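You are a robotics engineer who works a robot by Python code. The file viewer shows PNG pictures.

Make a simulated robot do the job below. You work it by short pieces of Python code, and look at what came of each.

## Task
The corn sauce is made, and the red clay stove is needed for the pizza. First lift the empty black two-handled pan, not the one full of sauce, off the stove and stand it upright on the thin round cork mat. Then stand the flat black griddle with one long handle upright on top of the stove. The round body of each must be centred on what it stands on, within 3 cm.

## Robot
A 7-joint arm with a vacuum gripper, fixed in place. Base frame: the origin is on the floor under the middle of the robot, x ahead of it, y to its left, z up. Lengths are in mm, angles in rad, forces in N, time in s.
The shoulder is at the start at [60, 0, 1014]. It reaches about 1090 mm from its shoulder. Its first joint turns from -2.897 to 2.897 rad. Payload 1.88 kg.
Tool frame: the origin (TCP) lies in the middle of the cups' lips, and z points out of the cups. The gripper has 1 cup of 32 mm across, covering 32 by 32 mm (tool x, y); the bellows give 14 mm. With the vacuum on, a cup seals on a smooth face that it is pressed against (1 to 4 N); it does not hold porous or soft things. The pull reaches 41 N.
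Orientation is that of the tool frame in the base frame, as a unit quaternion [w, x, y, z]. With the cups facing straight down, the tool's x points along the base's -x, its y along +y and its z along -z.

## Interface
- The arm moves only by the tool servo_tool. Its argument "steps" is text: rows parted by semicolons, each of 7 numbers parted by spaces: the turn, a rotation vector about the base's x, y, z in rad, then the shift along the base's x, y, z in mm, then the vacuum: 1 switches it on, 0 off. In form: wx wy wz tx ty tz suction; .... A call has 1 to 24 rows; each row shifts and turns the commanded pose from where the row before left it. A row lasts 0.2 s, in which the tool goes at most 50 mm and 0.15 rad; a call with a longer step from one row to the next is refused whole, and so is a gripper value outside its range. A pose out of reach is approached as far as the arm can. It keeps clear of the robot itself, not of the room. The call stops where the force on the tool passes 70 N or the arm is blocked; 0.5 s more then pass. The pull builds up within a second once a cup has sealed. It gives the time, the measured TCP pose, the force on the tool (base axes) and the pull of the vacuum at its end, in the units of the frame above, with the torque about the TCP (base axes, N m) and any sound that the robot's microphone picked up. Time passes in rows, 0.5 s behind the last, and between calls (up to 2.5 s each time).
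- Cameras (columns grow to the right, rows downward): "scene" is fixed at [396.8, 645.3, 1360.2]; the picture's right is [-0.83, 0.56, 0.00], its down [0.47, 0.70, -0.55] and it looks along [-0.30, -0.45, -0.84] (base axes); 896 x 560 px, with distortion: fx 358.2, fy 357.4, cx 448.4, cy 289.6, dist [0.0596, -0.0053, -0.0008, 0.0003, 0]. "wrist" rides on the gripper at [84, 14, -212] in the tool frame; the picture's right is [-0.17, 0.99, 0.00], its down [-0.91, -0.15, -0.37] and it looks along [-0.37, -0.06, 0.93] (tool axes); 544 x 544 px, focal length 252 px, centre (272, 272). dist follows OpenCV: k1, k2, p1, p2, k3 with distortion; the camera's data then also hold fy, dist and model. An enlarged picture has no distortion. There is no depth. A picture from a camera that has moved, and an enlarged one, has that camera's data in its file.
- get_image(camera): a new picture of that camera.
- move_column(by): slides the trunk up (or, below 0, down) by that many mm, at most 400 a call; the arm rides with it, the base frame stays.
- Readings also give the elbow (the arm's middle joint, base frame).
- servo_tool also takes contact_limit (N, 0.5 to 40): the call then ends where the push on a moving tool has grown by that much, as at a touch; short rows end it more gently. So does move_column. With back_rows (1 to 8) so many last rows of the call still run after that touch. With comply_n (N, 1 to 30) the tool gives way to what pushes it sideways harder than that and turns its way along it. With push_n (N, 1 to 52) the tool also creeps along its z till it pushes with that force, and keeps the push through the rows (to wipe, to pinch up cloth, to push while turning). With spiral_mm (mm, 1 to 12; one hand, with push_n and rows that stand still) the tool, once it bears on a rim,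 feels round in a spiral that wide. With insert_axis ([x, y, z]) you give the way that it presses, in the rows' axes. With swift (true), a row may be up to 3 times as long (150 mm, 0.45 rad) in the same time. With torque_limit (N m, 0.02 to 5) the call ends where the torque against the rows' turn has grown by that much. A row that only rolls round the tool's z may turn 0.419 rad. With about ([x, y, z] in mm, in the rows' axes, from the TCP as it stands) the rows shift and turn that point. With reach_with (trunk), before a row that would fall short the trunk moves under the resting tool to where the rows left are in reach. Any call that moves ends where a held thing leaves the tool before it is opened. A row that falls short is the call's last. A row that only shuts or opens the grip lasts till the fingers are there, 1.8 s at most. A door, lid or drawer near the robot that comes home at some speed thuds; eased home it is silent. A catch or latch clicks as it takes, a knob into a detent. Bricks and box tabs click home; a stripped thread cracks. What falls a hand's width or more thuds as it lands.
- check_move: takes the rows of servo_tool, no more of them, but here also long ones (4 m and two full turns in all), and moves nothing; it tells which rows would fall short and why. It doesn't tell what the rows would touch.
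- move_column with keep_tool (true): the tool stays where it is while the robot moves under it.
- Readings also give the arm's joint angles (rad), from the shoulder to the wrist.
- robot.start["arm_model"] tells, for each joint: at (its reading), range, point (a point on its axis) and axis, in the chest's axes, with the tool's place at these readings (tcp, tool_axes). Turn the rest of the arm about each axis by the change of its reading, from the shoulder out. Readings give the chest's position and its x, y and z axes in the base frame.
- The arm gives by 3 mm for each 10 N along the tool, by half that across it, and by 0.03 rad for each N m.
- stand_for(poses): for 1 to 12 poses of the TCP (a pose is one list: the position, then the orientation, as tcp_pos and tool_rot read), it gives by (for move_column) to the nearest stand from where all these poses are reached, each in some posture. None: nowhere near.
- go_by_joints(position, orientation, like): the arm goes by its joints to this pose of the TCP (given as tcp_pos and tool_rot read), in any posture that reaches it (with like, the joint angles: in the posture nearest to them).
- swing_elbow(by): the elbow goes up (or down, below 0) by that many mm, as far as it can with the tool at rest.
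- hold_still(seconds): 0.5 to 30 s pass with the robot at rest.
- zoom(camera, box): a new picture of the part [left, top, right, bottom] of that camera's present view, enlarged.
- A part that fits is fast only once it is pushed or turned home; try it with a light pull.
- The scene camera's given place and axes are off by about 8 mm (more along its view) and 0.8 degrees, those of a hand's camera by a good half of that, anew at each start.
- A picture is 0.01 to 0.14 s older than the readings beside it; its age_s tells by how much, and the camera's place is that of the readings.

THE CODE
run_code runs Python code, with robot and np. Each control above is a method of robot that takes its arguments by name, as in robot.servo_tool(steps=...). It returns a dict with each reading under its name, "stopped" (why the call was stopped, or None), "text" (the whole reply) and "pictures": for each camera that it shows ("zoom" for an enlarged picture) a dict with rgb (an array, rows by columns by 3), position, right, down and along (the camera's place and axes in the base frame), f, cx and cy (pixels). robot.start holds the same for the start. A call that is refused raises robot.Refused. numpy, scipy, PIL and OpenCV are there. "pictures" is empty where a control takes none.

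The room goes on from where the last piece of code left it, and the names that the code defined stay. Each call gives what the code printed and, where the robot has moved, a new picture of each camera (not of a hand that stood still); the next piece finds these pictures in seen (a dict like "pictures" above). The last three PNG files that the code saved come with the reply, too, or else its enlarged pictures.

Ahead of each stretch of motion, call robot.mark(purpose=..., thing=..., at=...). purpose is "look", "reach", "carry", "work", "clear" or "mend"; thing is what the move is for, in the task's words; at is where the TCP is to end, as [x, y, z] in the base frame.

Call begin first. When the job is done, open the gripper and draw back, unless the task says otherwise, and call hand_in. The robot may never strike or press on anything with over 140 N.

Request:
begin()

```text
The code runs in /workdir/runs/start0.
time_s: 0.0
tcp_pos: [35.3, 476.8, 1084.1]
tool_rot: [0.001, 0.0, 1.0, 0.0]
contact_force: [0.1, -0.1, 0.1]
ft_torque: [0.02, 0.02, 0.01]
pull: 0.1
joint angles: [-1.62, 0.077, 0.115, 1.503, -0.534, 1.74, 1.086]
elbow: [55.5, 91.7, 1397.5]
trunk travel left (down, up): [-457.0, 133.0]
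chest position: [-0.9, 0.5, 1012.4]
chest axes: [[1.0, 0.0004, 0.0005], [-0.0004, 1.0, -0.0011], [-0.0005, 0.0011, 1.0]]
at 0 s; pictures: scene, wrist
```

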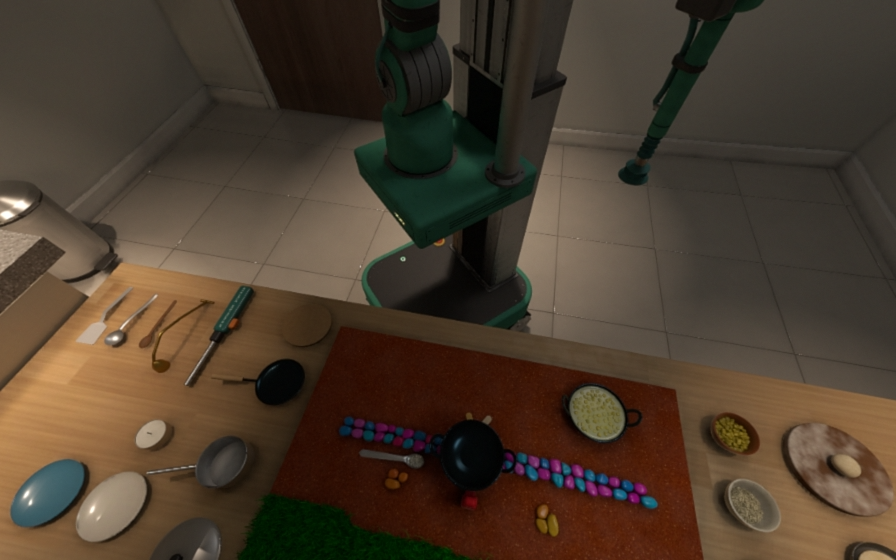

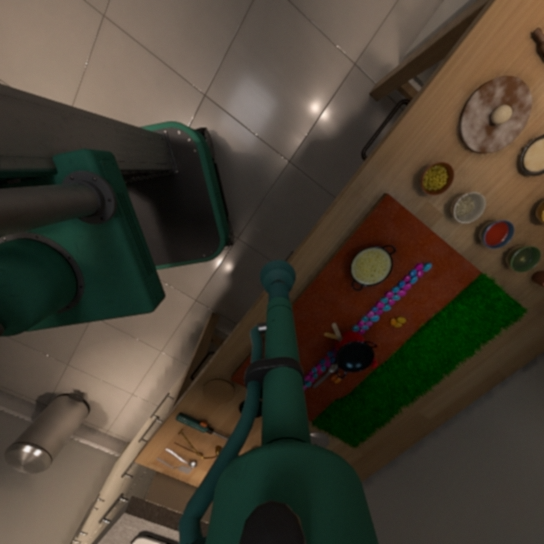

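```python
from PIL import Image
print(robot.start.keys())
print(robot.start['arm_model'])
for k,p in robot.start['pictures'].items():
    print(k,{a:b for a,b in p.items() if a!='rgb'})
z1=robot.zoom(camera='scene',box=[400,390,550,540])
z2=robot.zoom(camera='scene',box=[195,280,355,440])
z3=robot.zoom(camera='wrist',box=[300,305,400,405])
for z in (z1,z2,z3):
    print(z['text'])
    p=z['pictures']['zoom']; print(p['rgb'].shape,{a:b for a,b in p.items() if a!='rgb'})
```

```text
dict_keys(['stopped', 'text', 'time_s', 'tcp_pos', 'tool_rot', 'contact_force', 'ft_torque', 'pull', 'joint angles', 'elbow', 'trunk travel left (down, up)', 'chest position', 'chest axes', 'pictures', 'arm_model'])
{'at': [-1.62019, 0.07714, 0.11589, 1.5022, -0.53442, 1.7394, 1.08542], 'range': [[-2.86234, 2.86234], [-1.46608, 2.05949], [-0.45379, 1.65806], [0.03491, 2.56563], [-2.86234, 2.86234], [-2.86234, 2.86234], [-3.00197, 3.00197]], 'point': [[60.4, -0.9, -172.5], [60.5, -1.1, 0.6], [59.8, 13.9, 198.3], [56.1, 90.4, 385.3], [49.9, 216.6, 409.5], [37.1, 474.4, 377.5], [37.1, 474.5, 307.5]], 'axis': [[-0.0005, 0.0011, -1.0], [-0.9988, -0.0494, 0.0004], [-0.9988, -0.0494, 0.0004], [-0.9988, -0.0494, 0.0004], [-0.049, 0.9912, -0.123], [-0.7663, 0.4048, -0.4989], [-0.001, 0.0014, -1.0]], 'slides': [False, False, False, False, False, False, False], 'tcp': [36.8, 474.8, 71.5], 'tool_axes': [[-1.0, 0.0002, 0.001], [0.0002, 1.0, 0.0014], [-0.001, 0.0014, -1.0]]}
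scene {'position': array([ 396.8,  645.3, 1360.2]), 'right': array([-0.8315,  0.5555,  0.    ]), 'down': array([ 0.4651,  0.6962, -0.5468]), 'along': array([-0.3037, -0.4547, -0.8373]), 'f': 358.2, 'cx': 448.4, 'cy': 289.6, 'fy': 357.4, 'dist': array([ 0.0596, -0.0053, -0.0008,  0.0003,  0.    ]), 'model': 'radial', 'age_s': 0.105}
wrist {'position': array([ -48.8,  491.1, 1296.1]), 'right': array([ 0.1657,  0.9862, -0.001 ]), 'down': array([ 0.9148, -0.1534,  0.3736]), 'along': array([ 0.3683, -0.0629, -0.9276]), 'f': 252.3, 'cx': 272.0, 'cy': 272.0, 'age_s': 0.047}
3.88 times; it has an f, cx and cy of its own
(563, 896, 3) {'position': array([ 396.8,  645.3, 1360.2]), 'right': array([-0.8315,  0.5555,  0.    ]), 'down': array([ 0.4651,  0.6962, -0.5468]), 'along': array([-0.3037, -0.4547, -0.8373]), 'f': 1391.1, 'cx': 345.8, 'cy': -387.5, 'age_s': 0.105}
3.56 times; it has an f, cx and cy of its own
(563, 896, 3) {'position': array([ 396.8,  645.3, 1360.2]), 'right': array([-0.8315,  0.5555,  0.    ]), 'down': array([ 0.4651,  0.6962, -0.5468]), 'along': array([-0.3037, -0.4547, -0.8373]), 'f': 1273.6, 'cx': 1050.7, 'cy': 33.8, 'age_s': 0.105}
5.44 times; it has an f, cx and cy of its own
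(544, 544, 3) {'position': array([ -48.8,  491.1, 1296.1]), 'right': array([ 0.1657,  0.9862, -0.001 ]), 'down': array([ 0.9148, -0.1534,  0.3736]), 'along': array([ 0.3683, -0.0629, -0.9276]), 'f': 1372.5, 'cx': -152.3, 'cy': -179.5, 'age_s': 0.047}
at 0 s; pictures: 002_zoom.png, 003_zoom.png, 004_zoom.png
```

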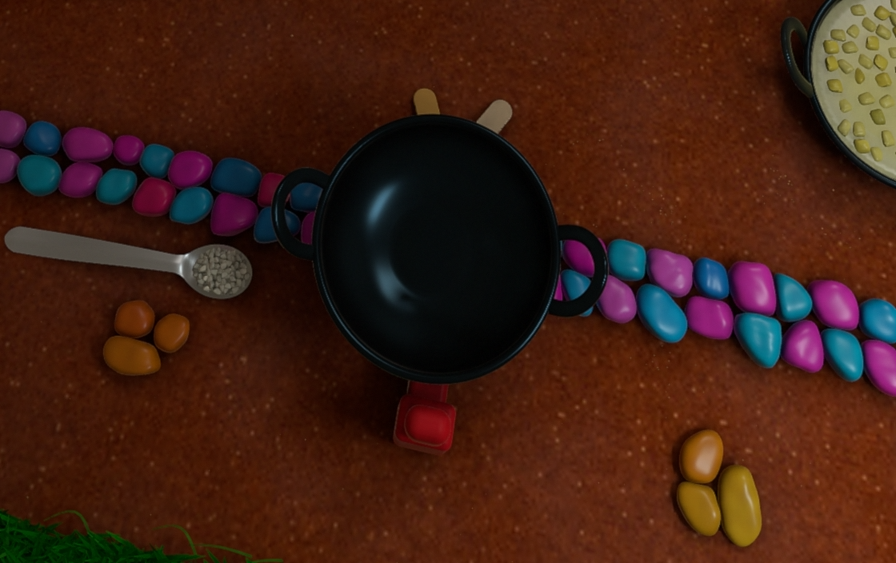

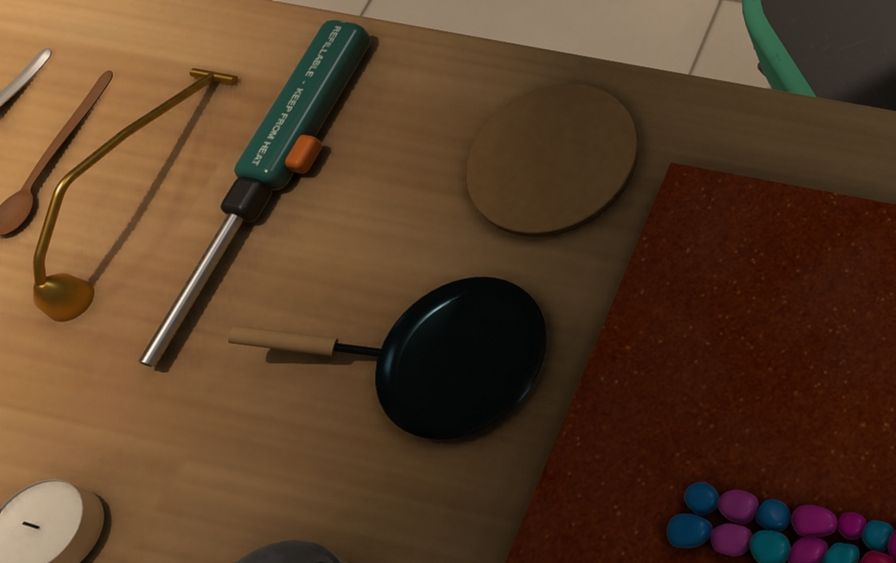

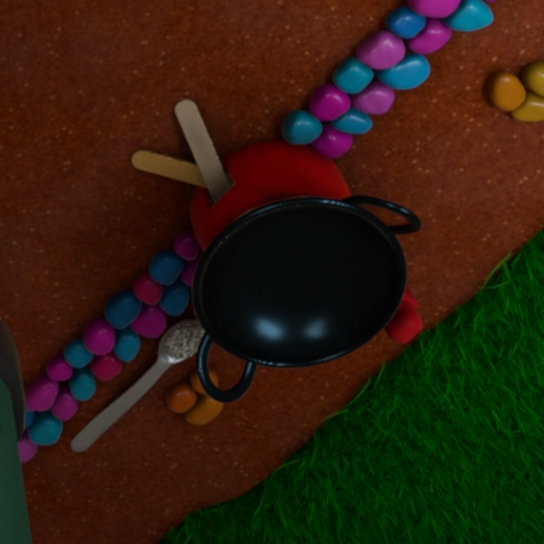

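```python
import cv2
def ray(p,u,v):
    if 'dist' in p and p.get('dist') is not None:
        K=np.array([[p['f'],0,p['cx']],[0,p.get('fy',p['f']),p['cy']],[0,0,1]])
        x,y=cv2.undistortPoints(np.array([[[u,v]]],float),K,np.array(p['dist'],float))[0,0]
    else:
        x=(u-p['cx'])/p['f']; y=(v-p['cy'])/p['f']
    d=x*np.array(p['right'])+y*np.array(p['down'])+np.array(p['along'])
    return np.array(p['position'],float),d/np.linalg.norm(d)
def tri(*obs):
    A=np.zeros((3,3));b=np.zeros(3);R=[ray(*o) for o in obs]
    for o,d in R:
        M=np.eye(3)-np.outer(d,d);A+=M;b+=M@o
    X=np.linalg.solve(A,b)
    return X.round(1),[round(float(np.linalg.norm(np.cross(X-o,d))),1) for o,d in R]
def onz(p,u,v,z):
    o,d=ray(p,u,v);return o+d*(z-o[2])/d[2]
def proj(p,X):
    D=np.array(X,float)-p['position']
    return np.stack([p['cx']+p['f']*(D@p['right'])/(D@p['along']),p['cy']+p['f']*(D@p['down'])/(D@p['along'])],-1)
def bright(rgb,g=0.55):
    return (255*(rgb/255.)**g).astype(np.uint8)
S1=z1['pictures']['zoom'];S2=z2['pictures']['zoom'];W1=z3['pictures']['zoom']
print('stick1',tri((S1,424,90),(W1,133,160)))
print('stick2',tri((S1,505,101),(W1,184,101)))
print('spoon end',tri((S1,6,239),(W1,75,449)))
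print('spoon bowl',tri((S1,220,270),(W1,181,341)))
print('chimney',tri((S1,428,424),(W1,406,328)))
print('orange',tri((S1,701,456),(W1,506,90)))
print('handleL',tri((S1,274,208),(W1,222,401)))
print('handleR',tri((S1,607,275),(W1,410,208)))
W2=robot.zoom(camera='wrist',box=[170,355,270,455])['pictures']['zoom']
W3=robot.zoom(camera='wrist',box=[340,180,500,340])['pictures']['zoom']
S3=robot.zoom(camera='scene',box=[540,360,800,540])['pictures']['zoom']
Image.fromarray(bright(W2['rgb'],.8)).resize((1088,1088),Image.LANCZOS).save('a.png')
Image.fromarray(bright(W3['rgb'],.8)).resize((1088,1088),Image.LANCZOS).save('b.png')
Image.fromarray(bright(S3['rgb'],.8)).save('c.png')
```

```text
stick1 (array([299.1, 549.6, 833.6]), [0.9, 0.9])
stick2 (array([275.9, 570.7, 832.5]), [0.7, 0.7])
spoon end (array([450. , 510. , 832.6]), [0.5, 0.5])
spoon bowl (array([392.8, 560.8, 836.4]), [0.5, 0.5])
chimney (array([362.4, 639.6, 876.8]), [1.0, 1.0])
orange (array([291. , 695.6, 833.6]), [1.1, 1.1])
handleL (array([369.9, 564.7, 893.5]), [0.2, 0.2])
handleR (array([294.5, 637.7, 889.7]), [0.5, 0.5])
at 0 s; pictures: a.png, b.png, c.png
```

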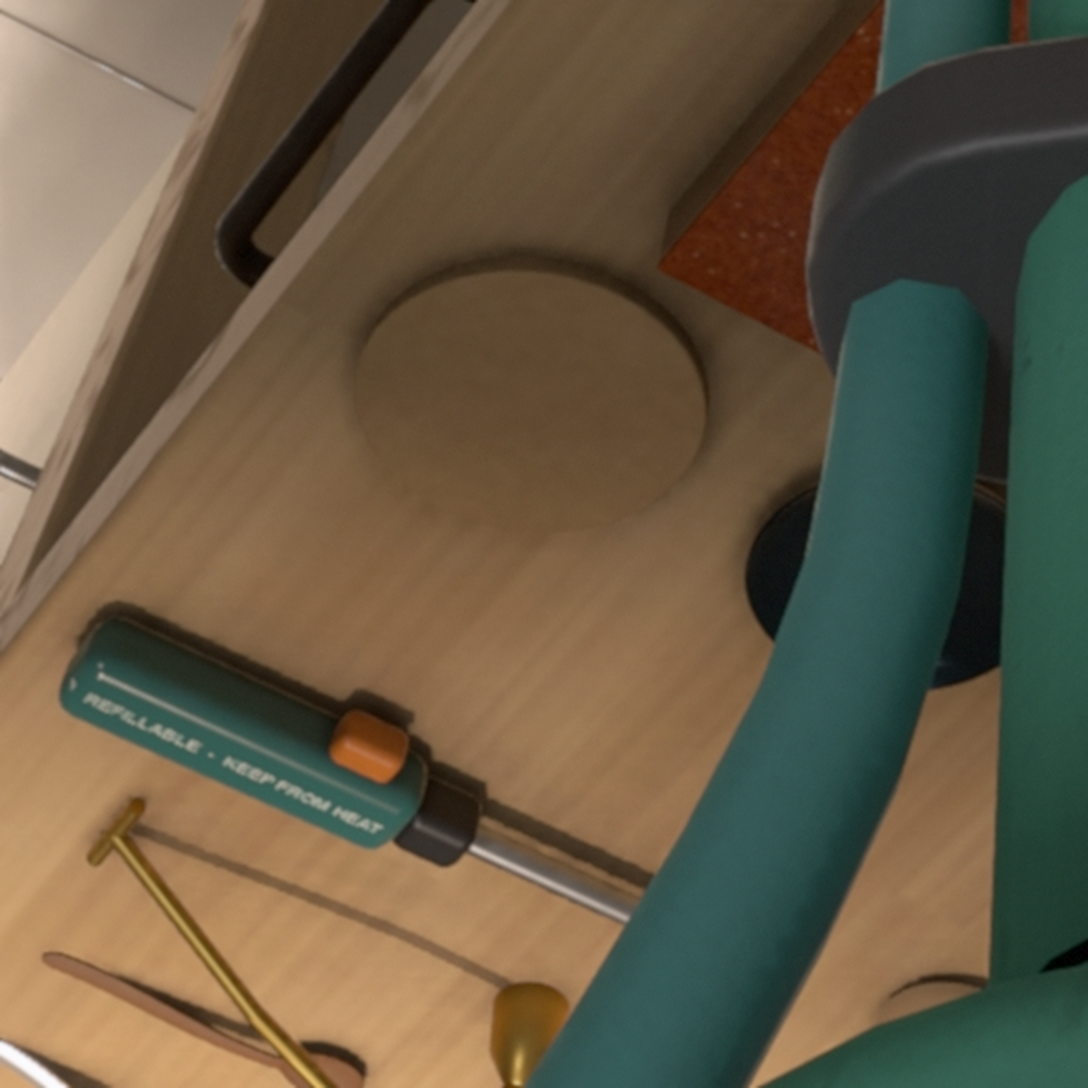

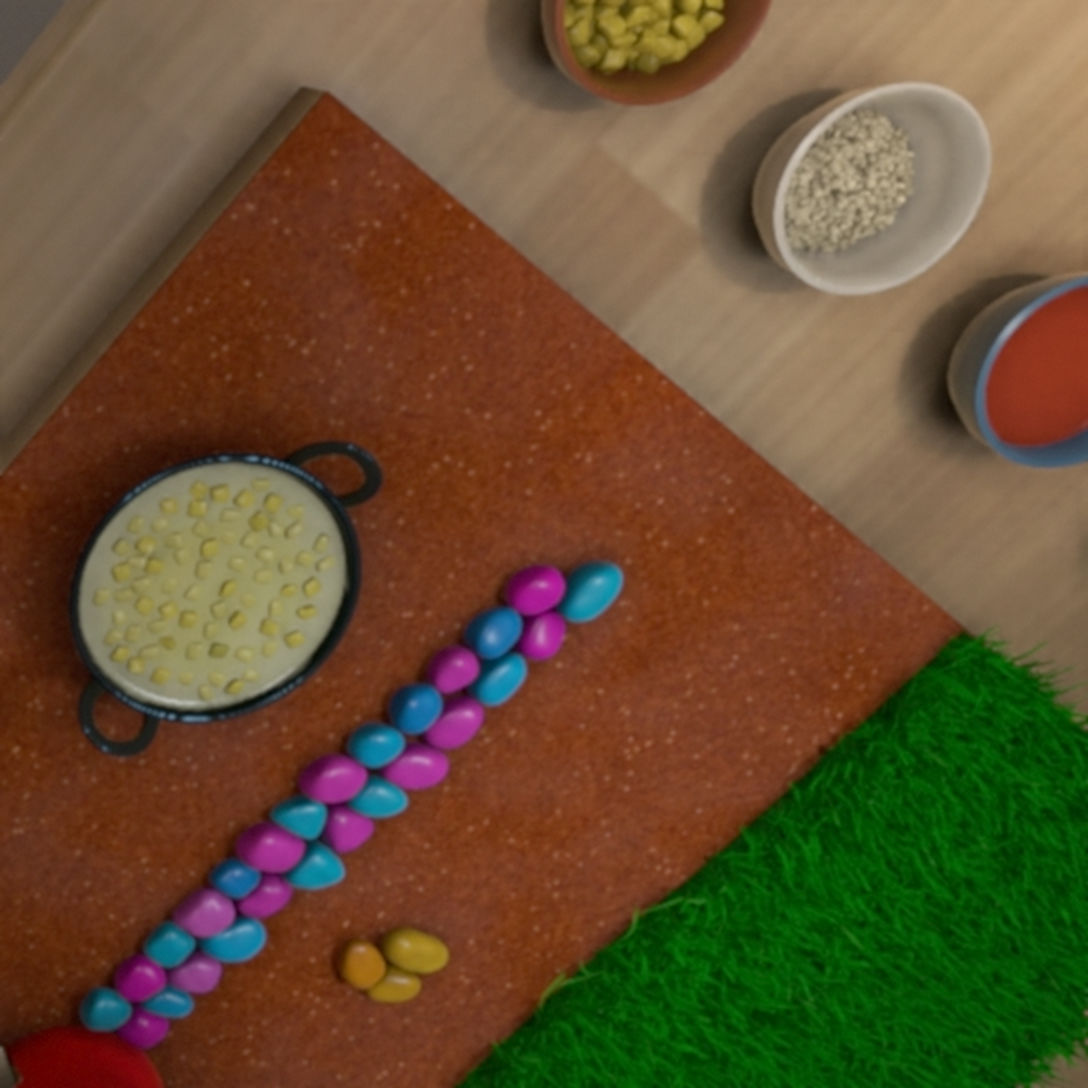

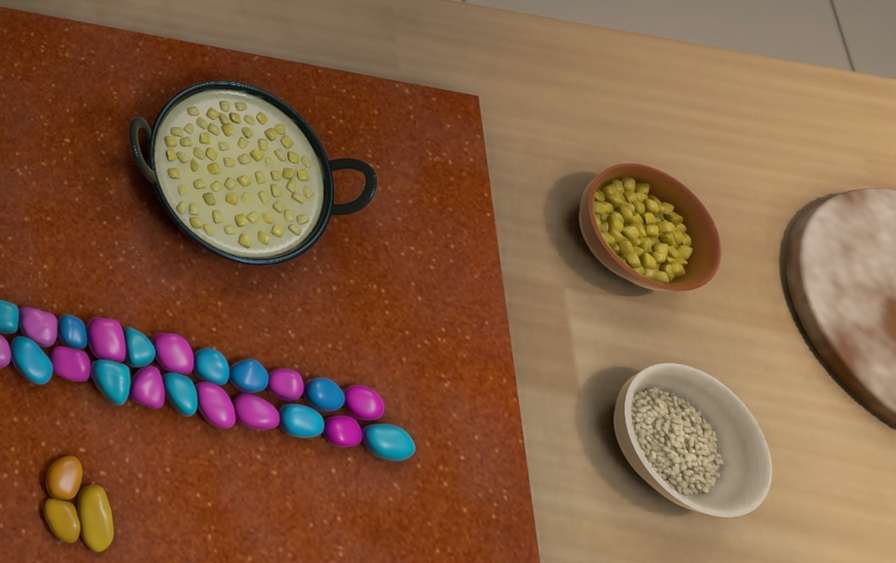

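```python
from scipy.optimize import least_squares
print('board corner R',tri((S3,478,96),(W3,326/2,92/2)))
print('board corner L',tri((S2,671,163),(W2,659/2,267/2)))
print('last pebble',tri((S3,389,442),(W3,591/2,591/2)))
print('trigger',tri((S2,301,153),(W2,367/2,750/2)))
print('woodspoon end',tri((S2,110,72),(W2,44/2,958/2)))
print('brass T',tri((S2,237,81),(W2,138/2,801/2)),tri((S2,191,72),(W2,92/2,863/2)))
def fitcirc(obs,x0,fixz=None):
    def res(x):
        z=x[2] if fixz is None else fixz
        r=[]
        for p,pts in obs:
            for u,v in pts:
                X=onz(p,u,v,z); r.append(np.hypot(X[0]-x[0],X[1]-x[1])-x[3])
        return np.array(r)
    s=least_squares(res,x0)
    return s.x.round(1),round(float(np.sqrt(np.mean(s.fun**2))),2)
panS=[(436,114),(314,245),(560,245),(440,384),(350,152),(525,157),(352,345),(525,345)]
panW=[(310,197),(193,298),(407,270),(285,367),(230,226),(380,220),(215,343),(370,338)]
print('pan',fitcirc([(S1,panS),(W1,panW)],[330,600,885,40]))
matS=[(567,83),(637,145),(467,175),(533,233),(500,108),(610,202),(483,215),(618,99)]
matW=[(520/2,269/2),(357/2,385/2),(706/2,405/2),(545/2,533/2),(400/2,303/2),(650/2,312/2),(660/2,495/2)]
print('mat',fitcirc([(S2,matS),(W2,matW)],[430,330,825,40]))
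grS=[(485,277),(547,340),(376,378),(440,439),(410,311),(515,404),(392,419),(530,296)]
grW=[(746/2,578/2),(770/2,518/2),(770/2,635/2),(940/2,687/2),(990/2,671/2)]
print('gr',fitcirc([(S2,grS),(W2,grW)],[490,400,830,40]))
Image.fromarray(bright(S1['rgb'],.45)[60:500,230:650]).resize((1050,1100),Image.LANCZOS).save('a.png')
Image.fromarray(bright(W1['rgb'],.45)[80:420,110:450]).resize((1020,1020),Image.LANCZOS).save('b.png')
S4=robot.zoom(camera='scene',box=[208,350,312,414])['pictures']['zoom']
Image.fromarray(bright(S4['rgb'],.45)).save('c.png')
```

```text
board corner R (array([ 23.1, 687.8, 826.7]), [0.2, 0.2])
board corner L (array([392.1, 317.5, 831.4]), [1.9, 1.9])
last pebble (array([174.5, 759. , 834. ]), [1.5, 1.5])
trigger (array([535.8, 210.5, 824.7]), [2.4, 2.4])
woodspoon end (array([604.2, 104.4, 817.5]), [3.0, 3.0])
brass T (array([552.7, 145.2, 817.2]), [2.8, 2.8]) (array([569.9, 128.6, 819.1]), [3.0, 3.0])
pan (array([331.5, 599.8, 879.9,  39.7]), 0.46)
mat (array([437.3, 275.9, 821.1,  40. ]), 1.75)
gr (array([506.3, 348.3, 821.7,  36.4]), 1.32)
at 0 s; pictures: a.png, b.png, c.png
```

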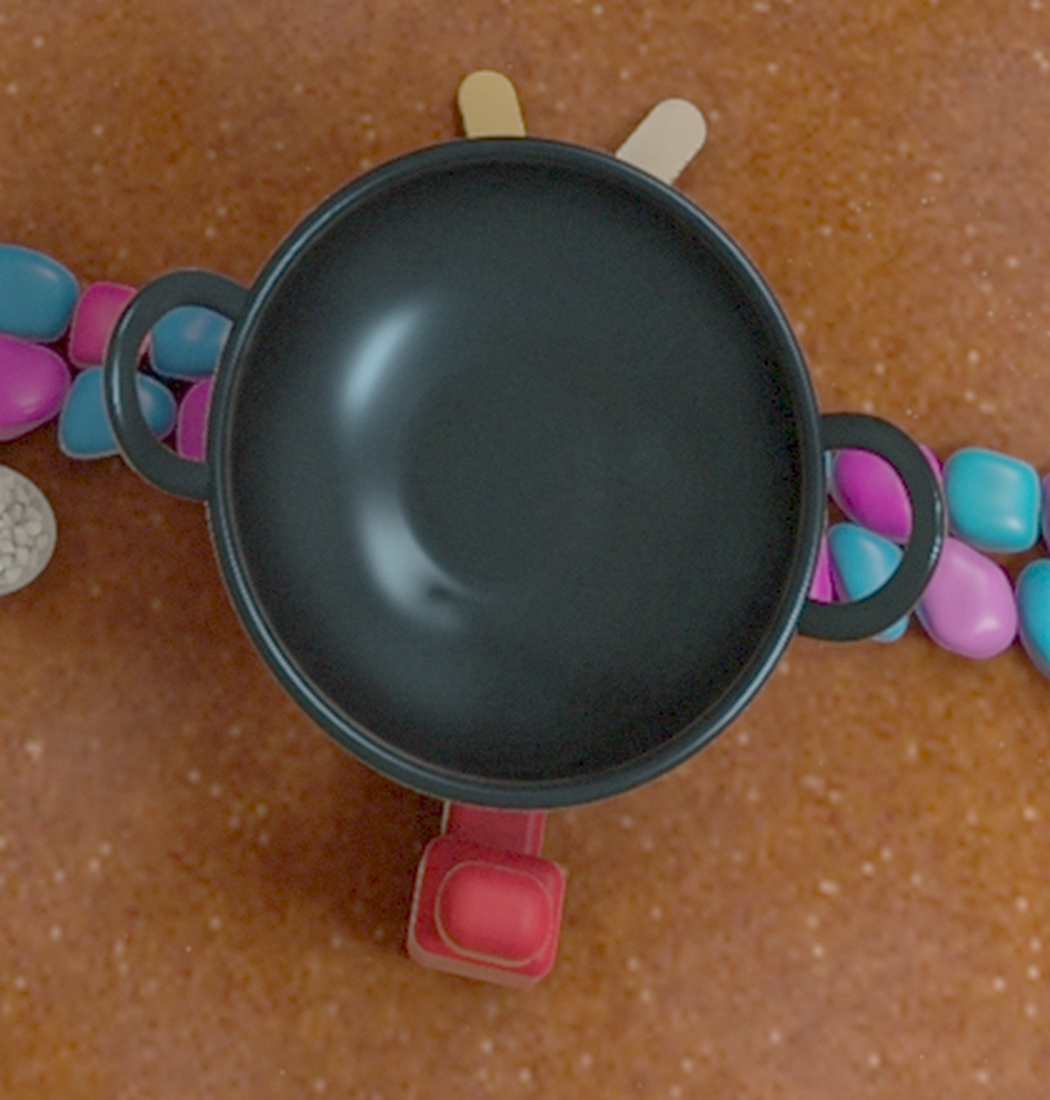

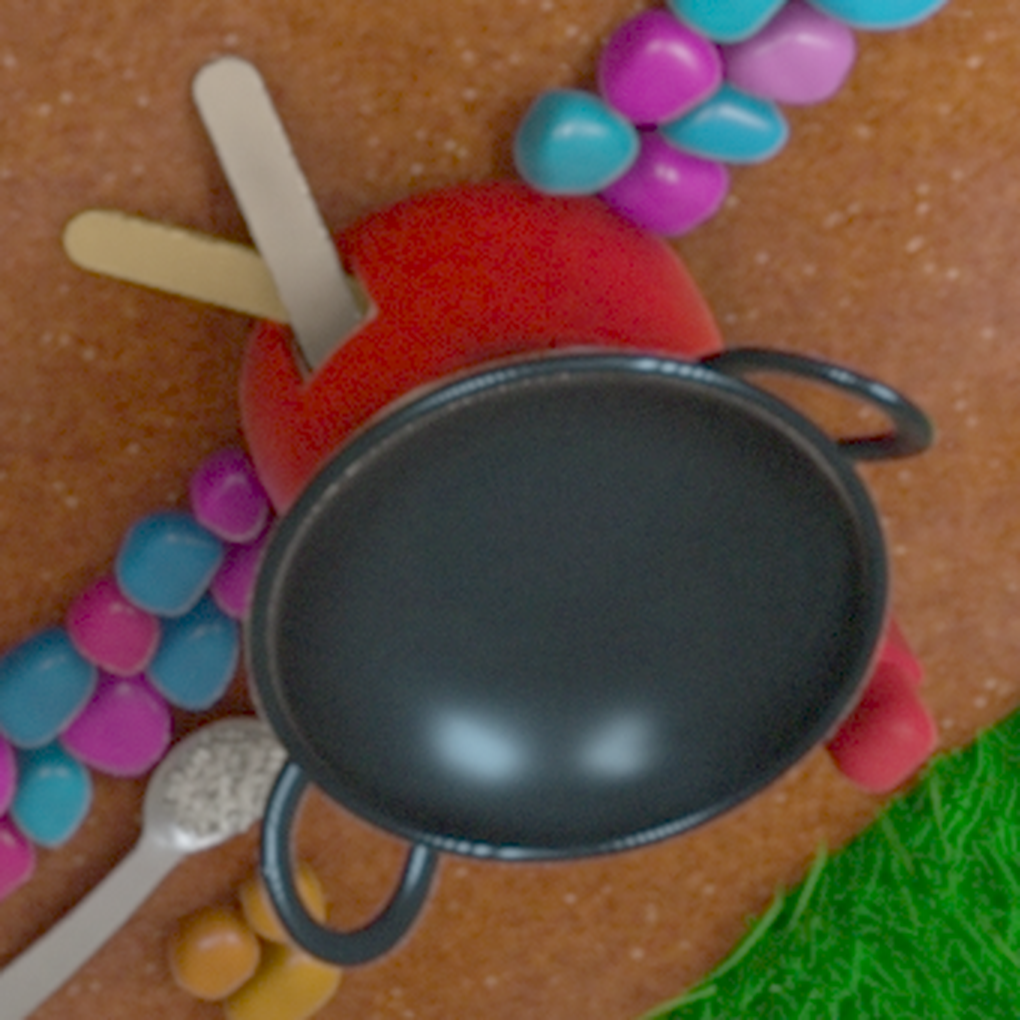

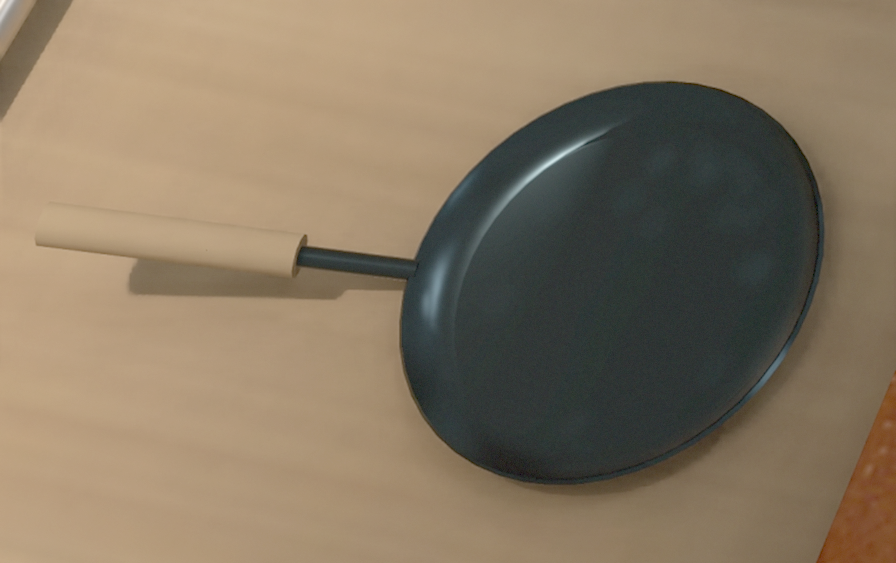

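```python
def fmt(rows): return '; '.join(' '.join(f'{v:.4f}' for v in r[:6])+f' {int(r[6])}' for r in rows)
def path_rows(pts,vac,vmax=42,n=None,blend=30):
    pts=[np.array(p,float) for p in pts]
    dense=[pts[0]]
    for i in range(1,len(pts)-1):
        a,b,c=pts[i-1],pts[i],pts[i+1]
        r=min(blend,np.linalg.norm(b-a)*(0.5 if i>1 else .9),np.linalg.norm(c-b)*(0.5 if i<len(pts)-2 else .9))
        p0=b+(a-b)/np.linalg.norm(a-b)*r;p2=b+(c-b)/np.linalg.norm(c-b)*r
        for t in np.linspace(0,1,20): dense.append((1-t)**2*p0+2*t*(1-t)*b+t*t*p2)
    dense.append(pts[-1]);dense=np.array(dense)
    s=np.r_[0,np.cumsum(np.linalg.norm(np.diff(dense,axis=0),axis=1))]
    if n is None: n=max(3,int(np.ceil(s[-1]*1.5/vmax)))
    t=np.linspace(0,1,n+1);e=(3*t**2-2*t**3)*s[-1]
    P=np.stack([np.interp(e,s,dense[:,k]) for k in range(3)],1)
    return [[0,0,0,*d,vac] for d in np.diff(P,axis=0)]
P=[robot.start['tcp_pos'],[331.5,599.8,915],[331.5,599.8,850],[331.5,599.8,930],[437,276,900],[437,276,815],[437,276,880],[506,348,860],[506,348,810],[506,348,900],[331,600,910]]
print(robot.check_move(steps=fmt([[0,0,0,*d,0] for d in np.diff(np.array(P,float),axis=0)]))['text'])
print(onz(S2,230,336,835),onz(S2,380,352,822))
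C0=robot.zoom(camera='wrist',box=[232,232,322,322])['pictures']['zoom']
print({a:b for a,b in C0.items() if a!='rgb'})
def circ(c,r,n=72):
    a=np.linspace(0,2*np.pi,n,endpoint=False);return np.array(c,float)+np.stack([r*np.cos(a),r*np.sin(a),0*a],1)
def draw(p,items,name,g=.6,s=2):
    im=cv2.resize(bright(p['rgb'],g),None,fx=s,fy=s,interpolation=cv2.INTER_CUBIC)
    for X,col in items:
        for u,v in proj(p,np.atleast_2d(X)): cv2.circle(im,(int(round(u*s)),int(round(v*s))),2,col,-1)
    Image.fromarray(im).save(name)
draw(C0,[(circ(robot.start['tcp_pos'],16),(255,0,0))],'a.png')
```

```text
every row is in reach
[582.79608705 293.66238582 835.        ] [535.16627918 328.48814243 822.        ]
{'position': array([ -48.8,  491.1, 1296.1]), 'right': array([ 0.1657,  0.9862, -0.001 ]), 'down': array([ 0.9148, -0.1534,  0.3736]), 'along': array([ 0.3683, -0.0629, -0.9276]), 'f': 1525.0, 'cx': 241.8, 'cy': 241.8, 'age_s': 0.047}
at 0 s; pictures: scene, wrist, a.png
```

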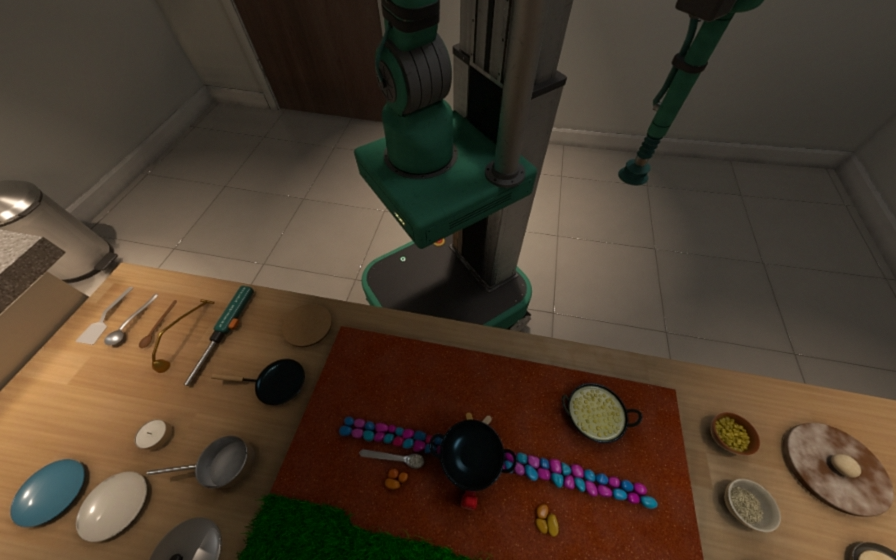

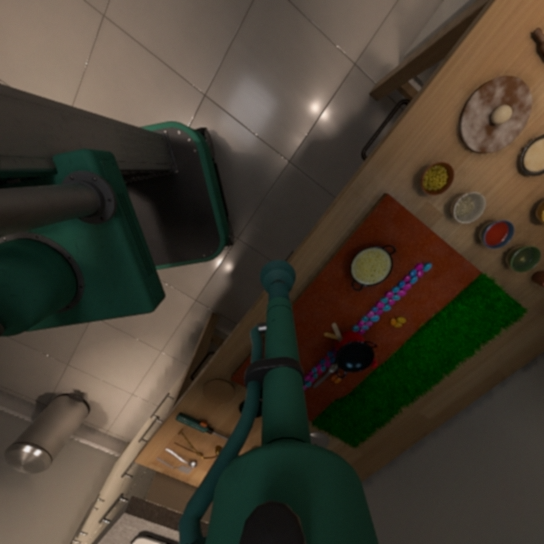

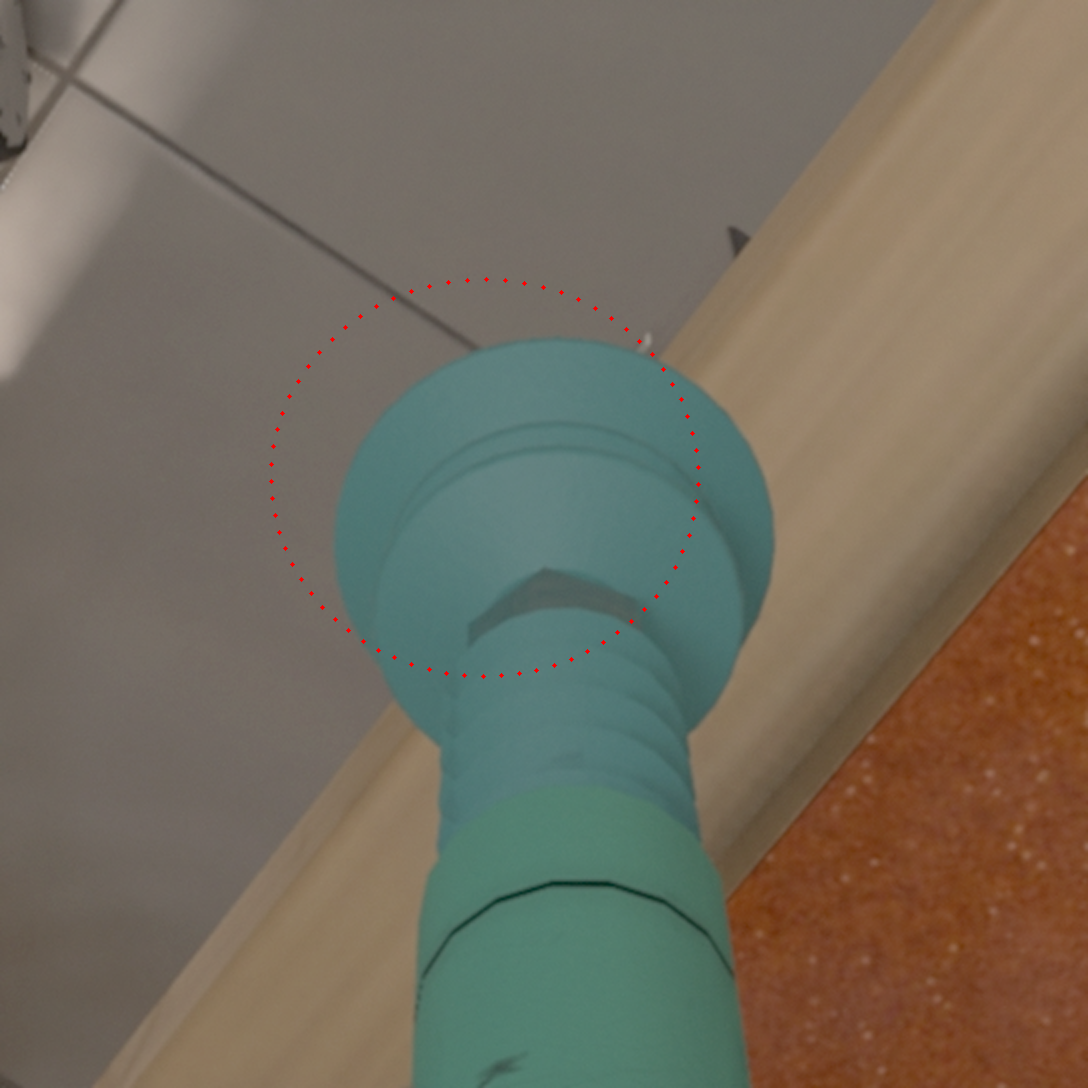

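```python
SC0=robot.zoom(camera='scene',box=[600,135,680,205])['pictures']['zoom']
robot.mark(purpose='reach',thing='empty black two-handled pan',at=[331,598,860])
tcp0=np.array(robot.start['tcp_pos'])
rows=path_rows([tcp0,[300,585,960],[330,597,920]],0,blend=60)
r=robot.servo_tool(steps=fmt(rows));print(r['text'])
r1=r
W4=robot.zoom(camera='wrist',box=[197,172,357,332])['pictures']['zoom']
S5=robot.zoom(camera='scene',box=[400,390,550,540])['pictures']['zoom']
draw(SC0,[(circ(tcp0,16),(255,0,0))],'a.png',s=1)
draw(W4,[],'b.png')
draw(S5,[],'c.png',s=1)
```

```text
time_s: 3.7
tcp_pos: [331.5, 595.9, 920.7]
tool_rot: [0.001, 0.0, 1.0, -0.001]
contact_force: [-0.6, -0.3, 0.4]
ft_torque: [0.0, 0.03, 0.03]
pull: 0.0
joint angles: [-1.143, 0.597, 0.148, 1.108, -0.449, 1.532, 0.695]
elbow: [174.4, 249.8, 1296.2]
joints allow a turn about the tool's z of: [2.269, -3.665]
trunk travel left (down, up): [-457.0, 133.0]
chest position: [0.7, 1.6, 1012.9]
chest axes: [[1.0, 0.0, -0.0001], [0.0, 1.0, -0.0014], [0.0001, 0.0014, 1.0]]
at 4 s; pictures: scene, wrist, a.png, b.png, c.png
```

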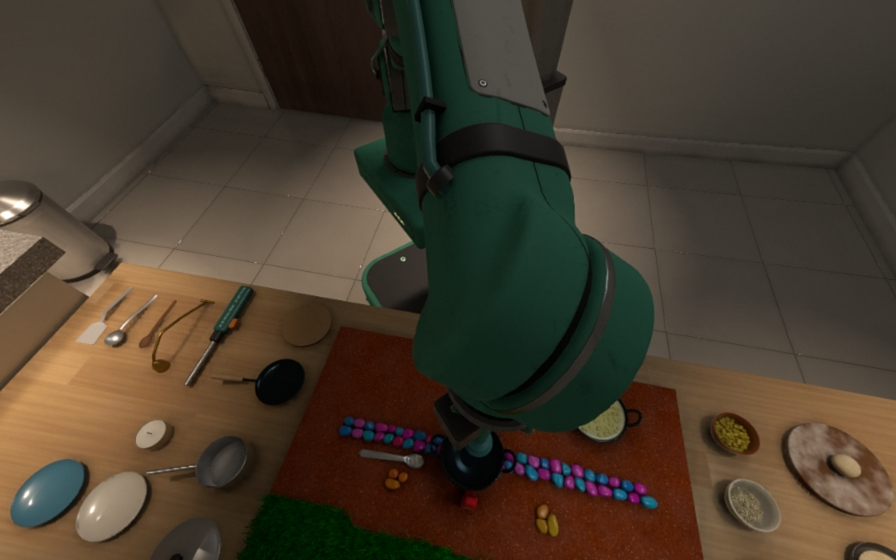

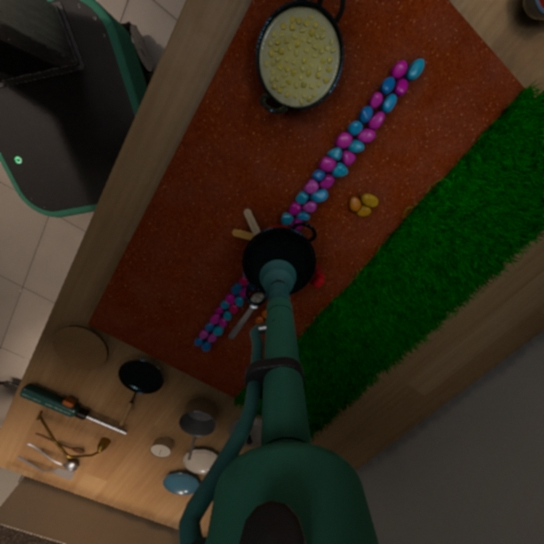

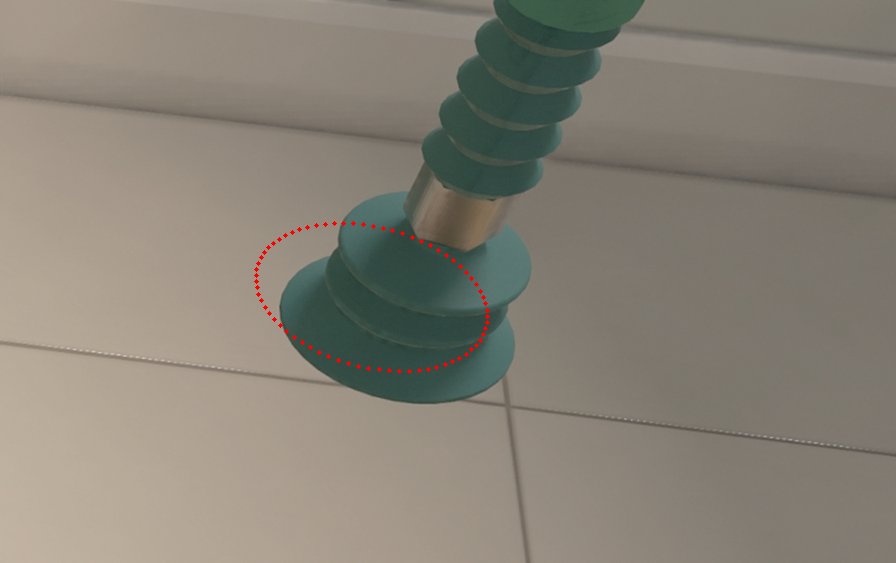

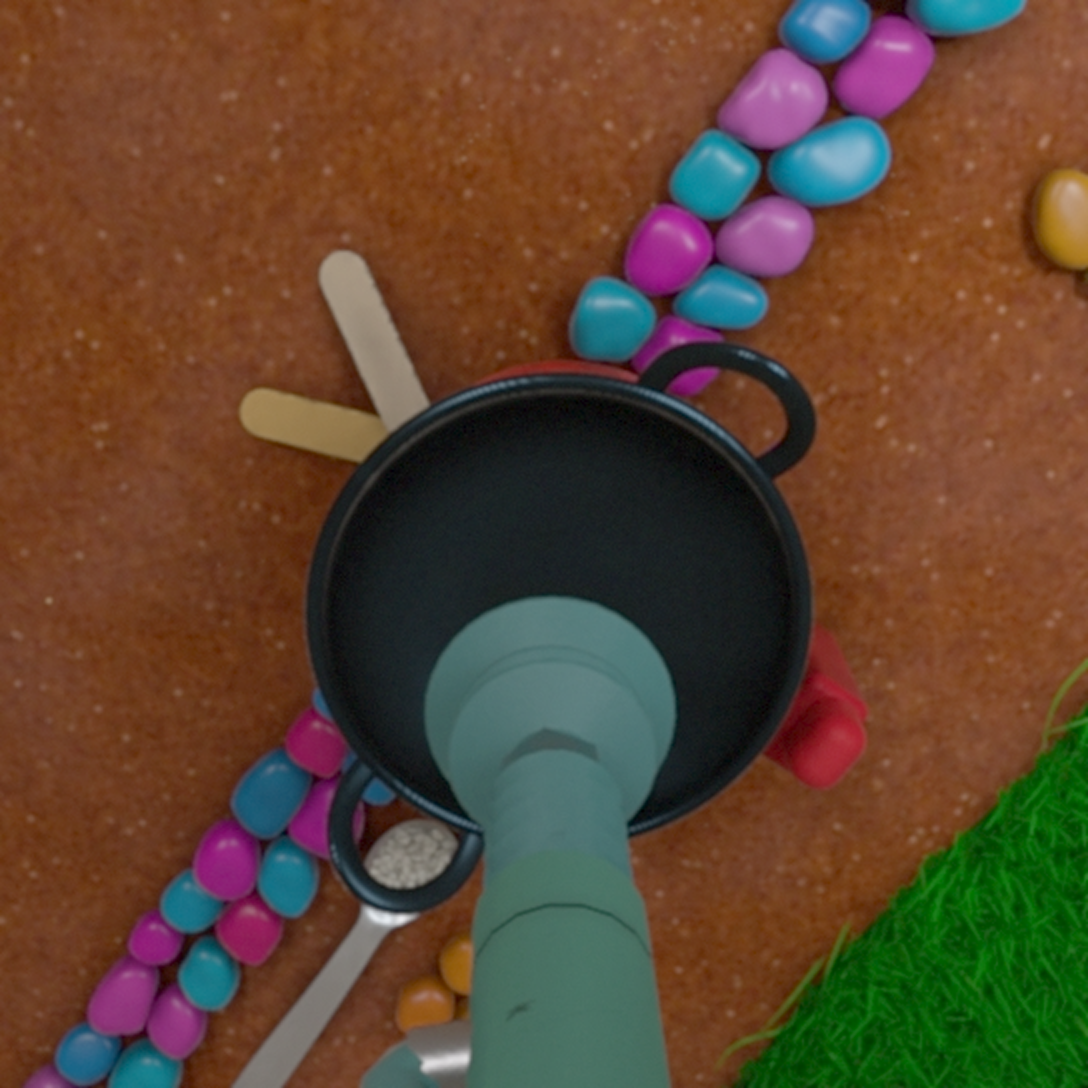

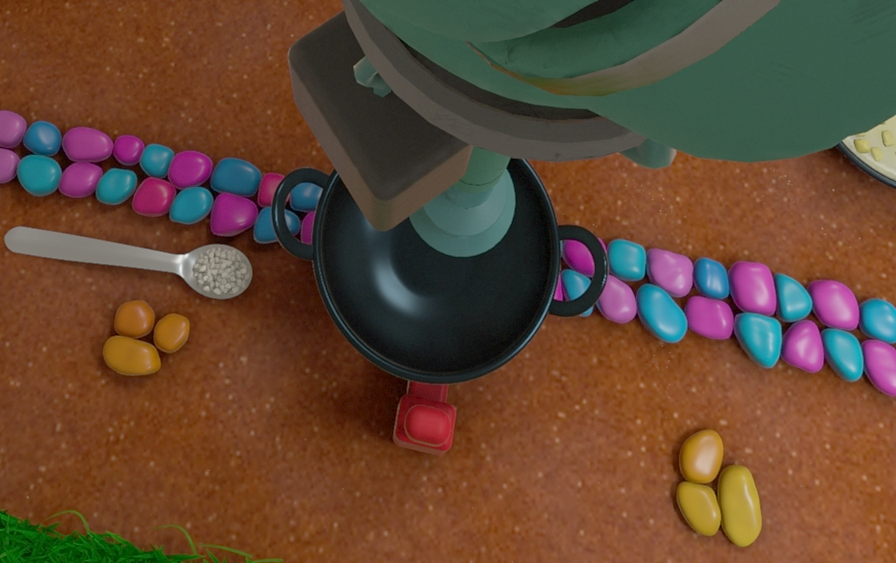

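```python
W5=robot.zoom(camera='wrist',box=[10,305,180,475])['pictures']['zoom']
W6=robot.zoom(camera='wrist',box=[290,50,440,200])['pictures']['zoom']
S6=robot.zoom(camera='scene',box=[445,415,510,490])['pictures']['zoom']
draw(W5,[],'a.png');draw(W6,[],'b.png');draw(S6,[],'c.png',s=1,g=.5)
```

```text
at 4 s; pictures: a.png, b.png, c.png
```

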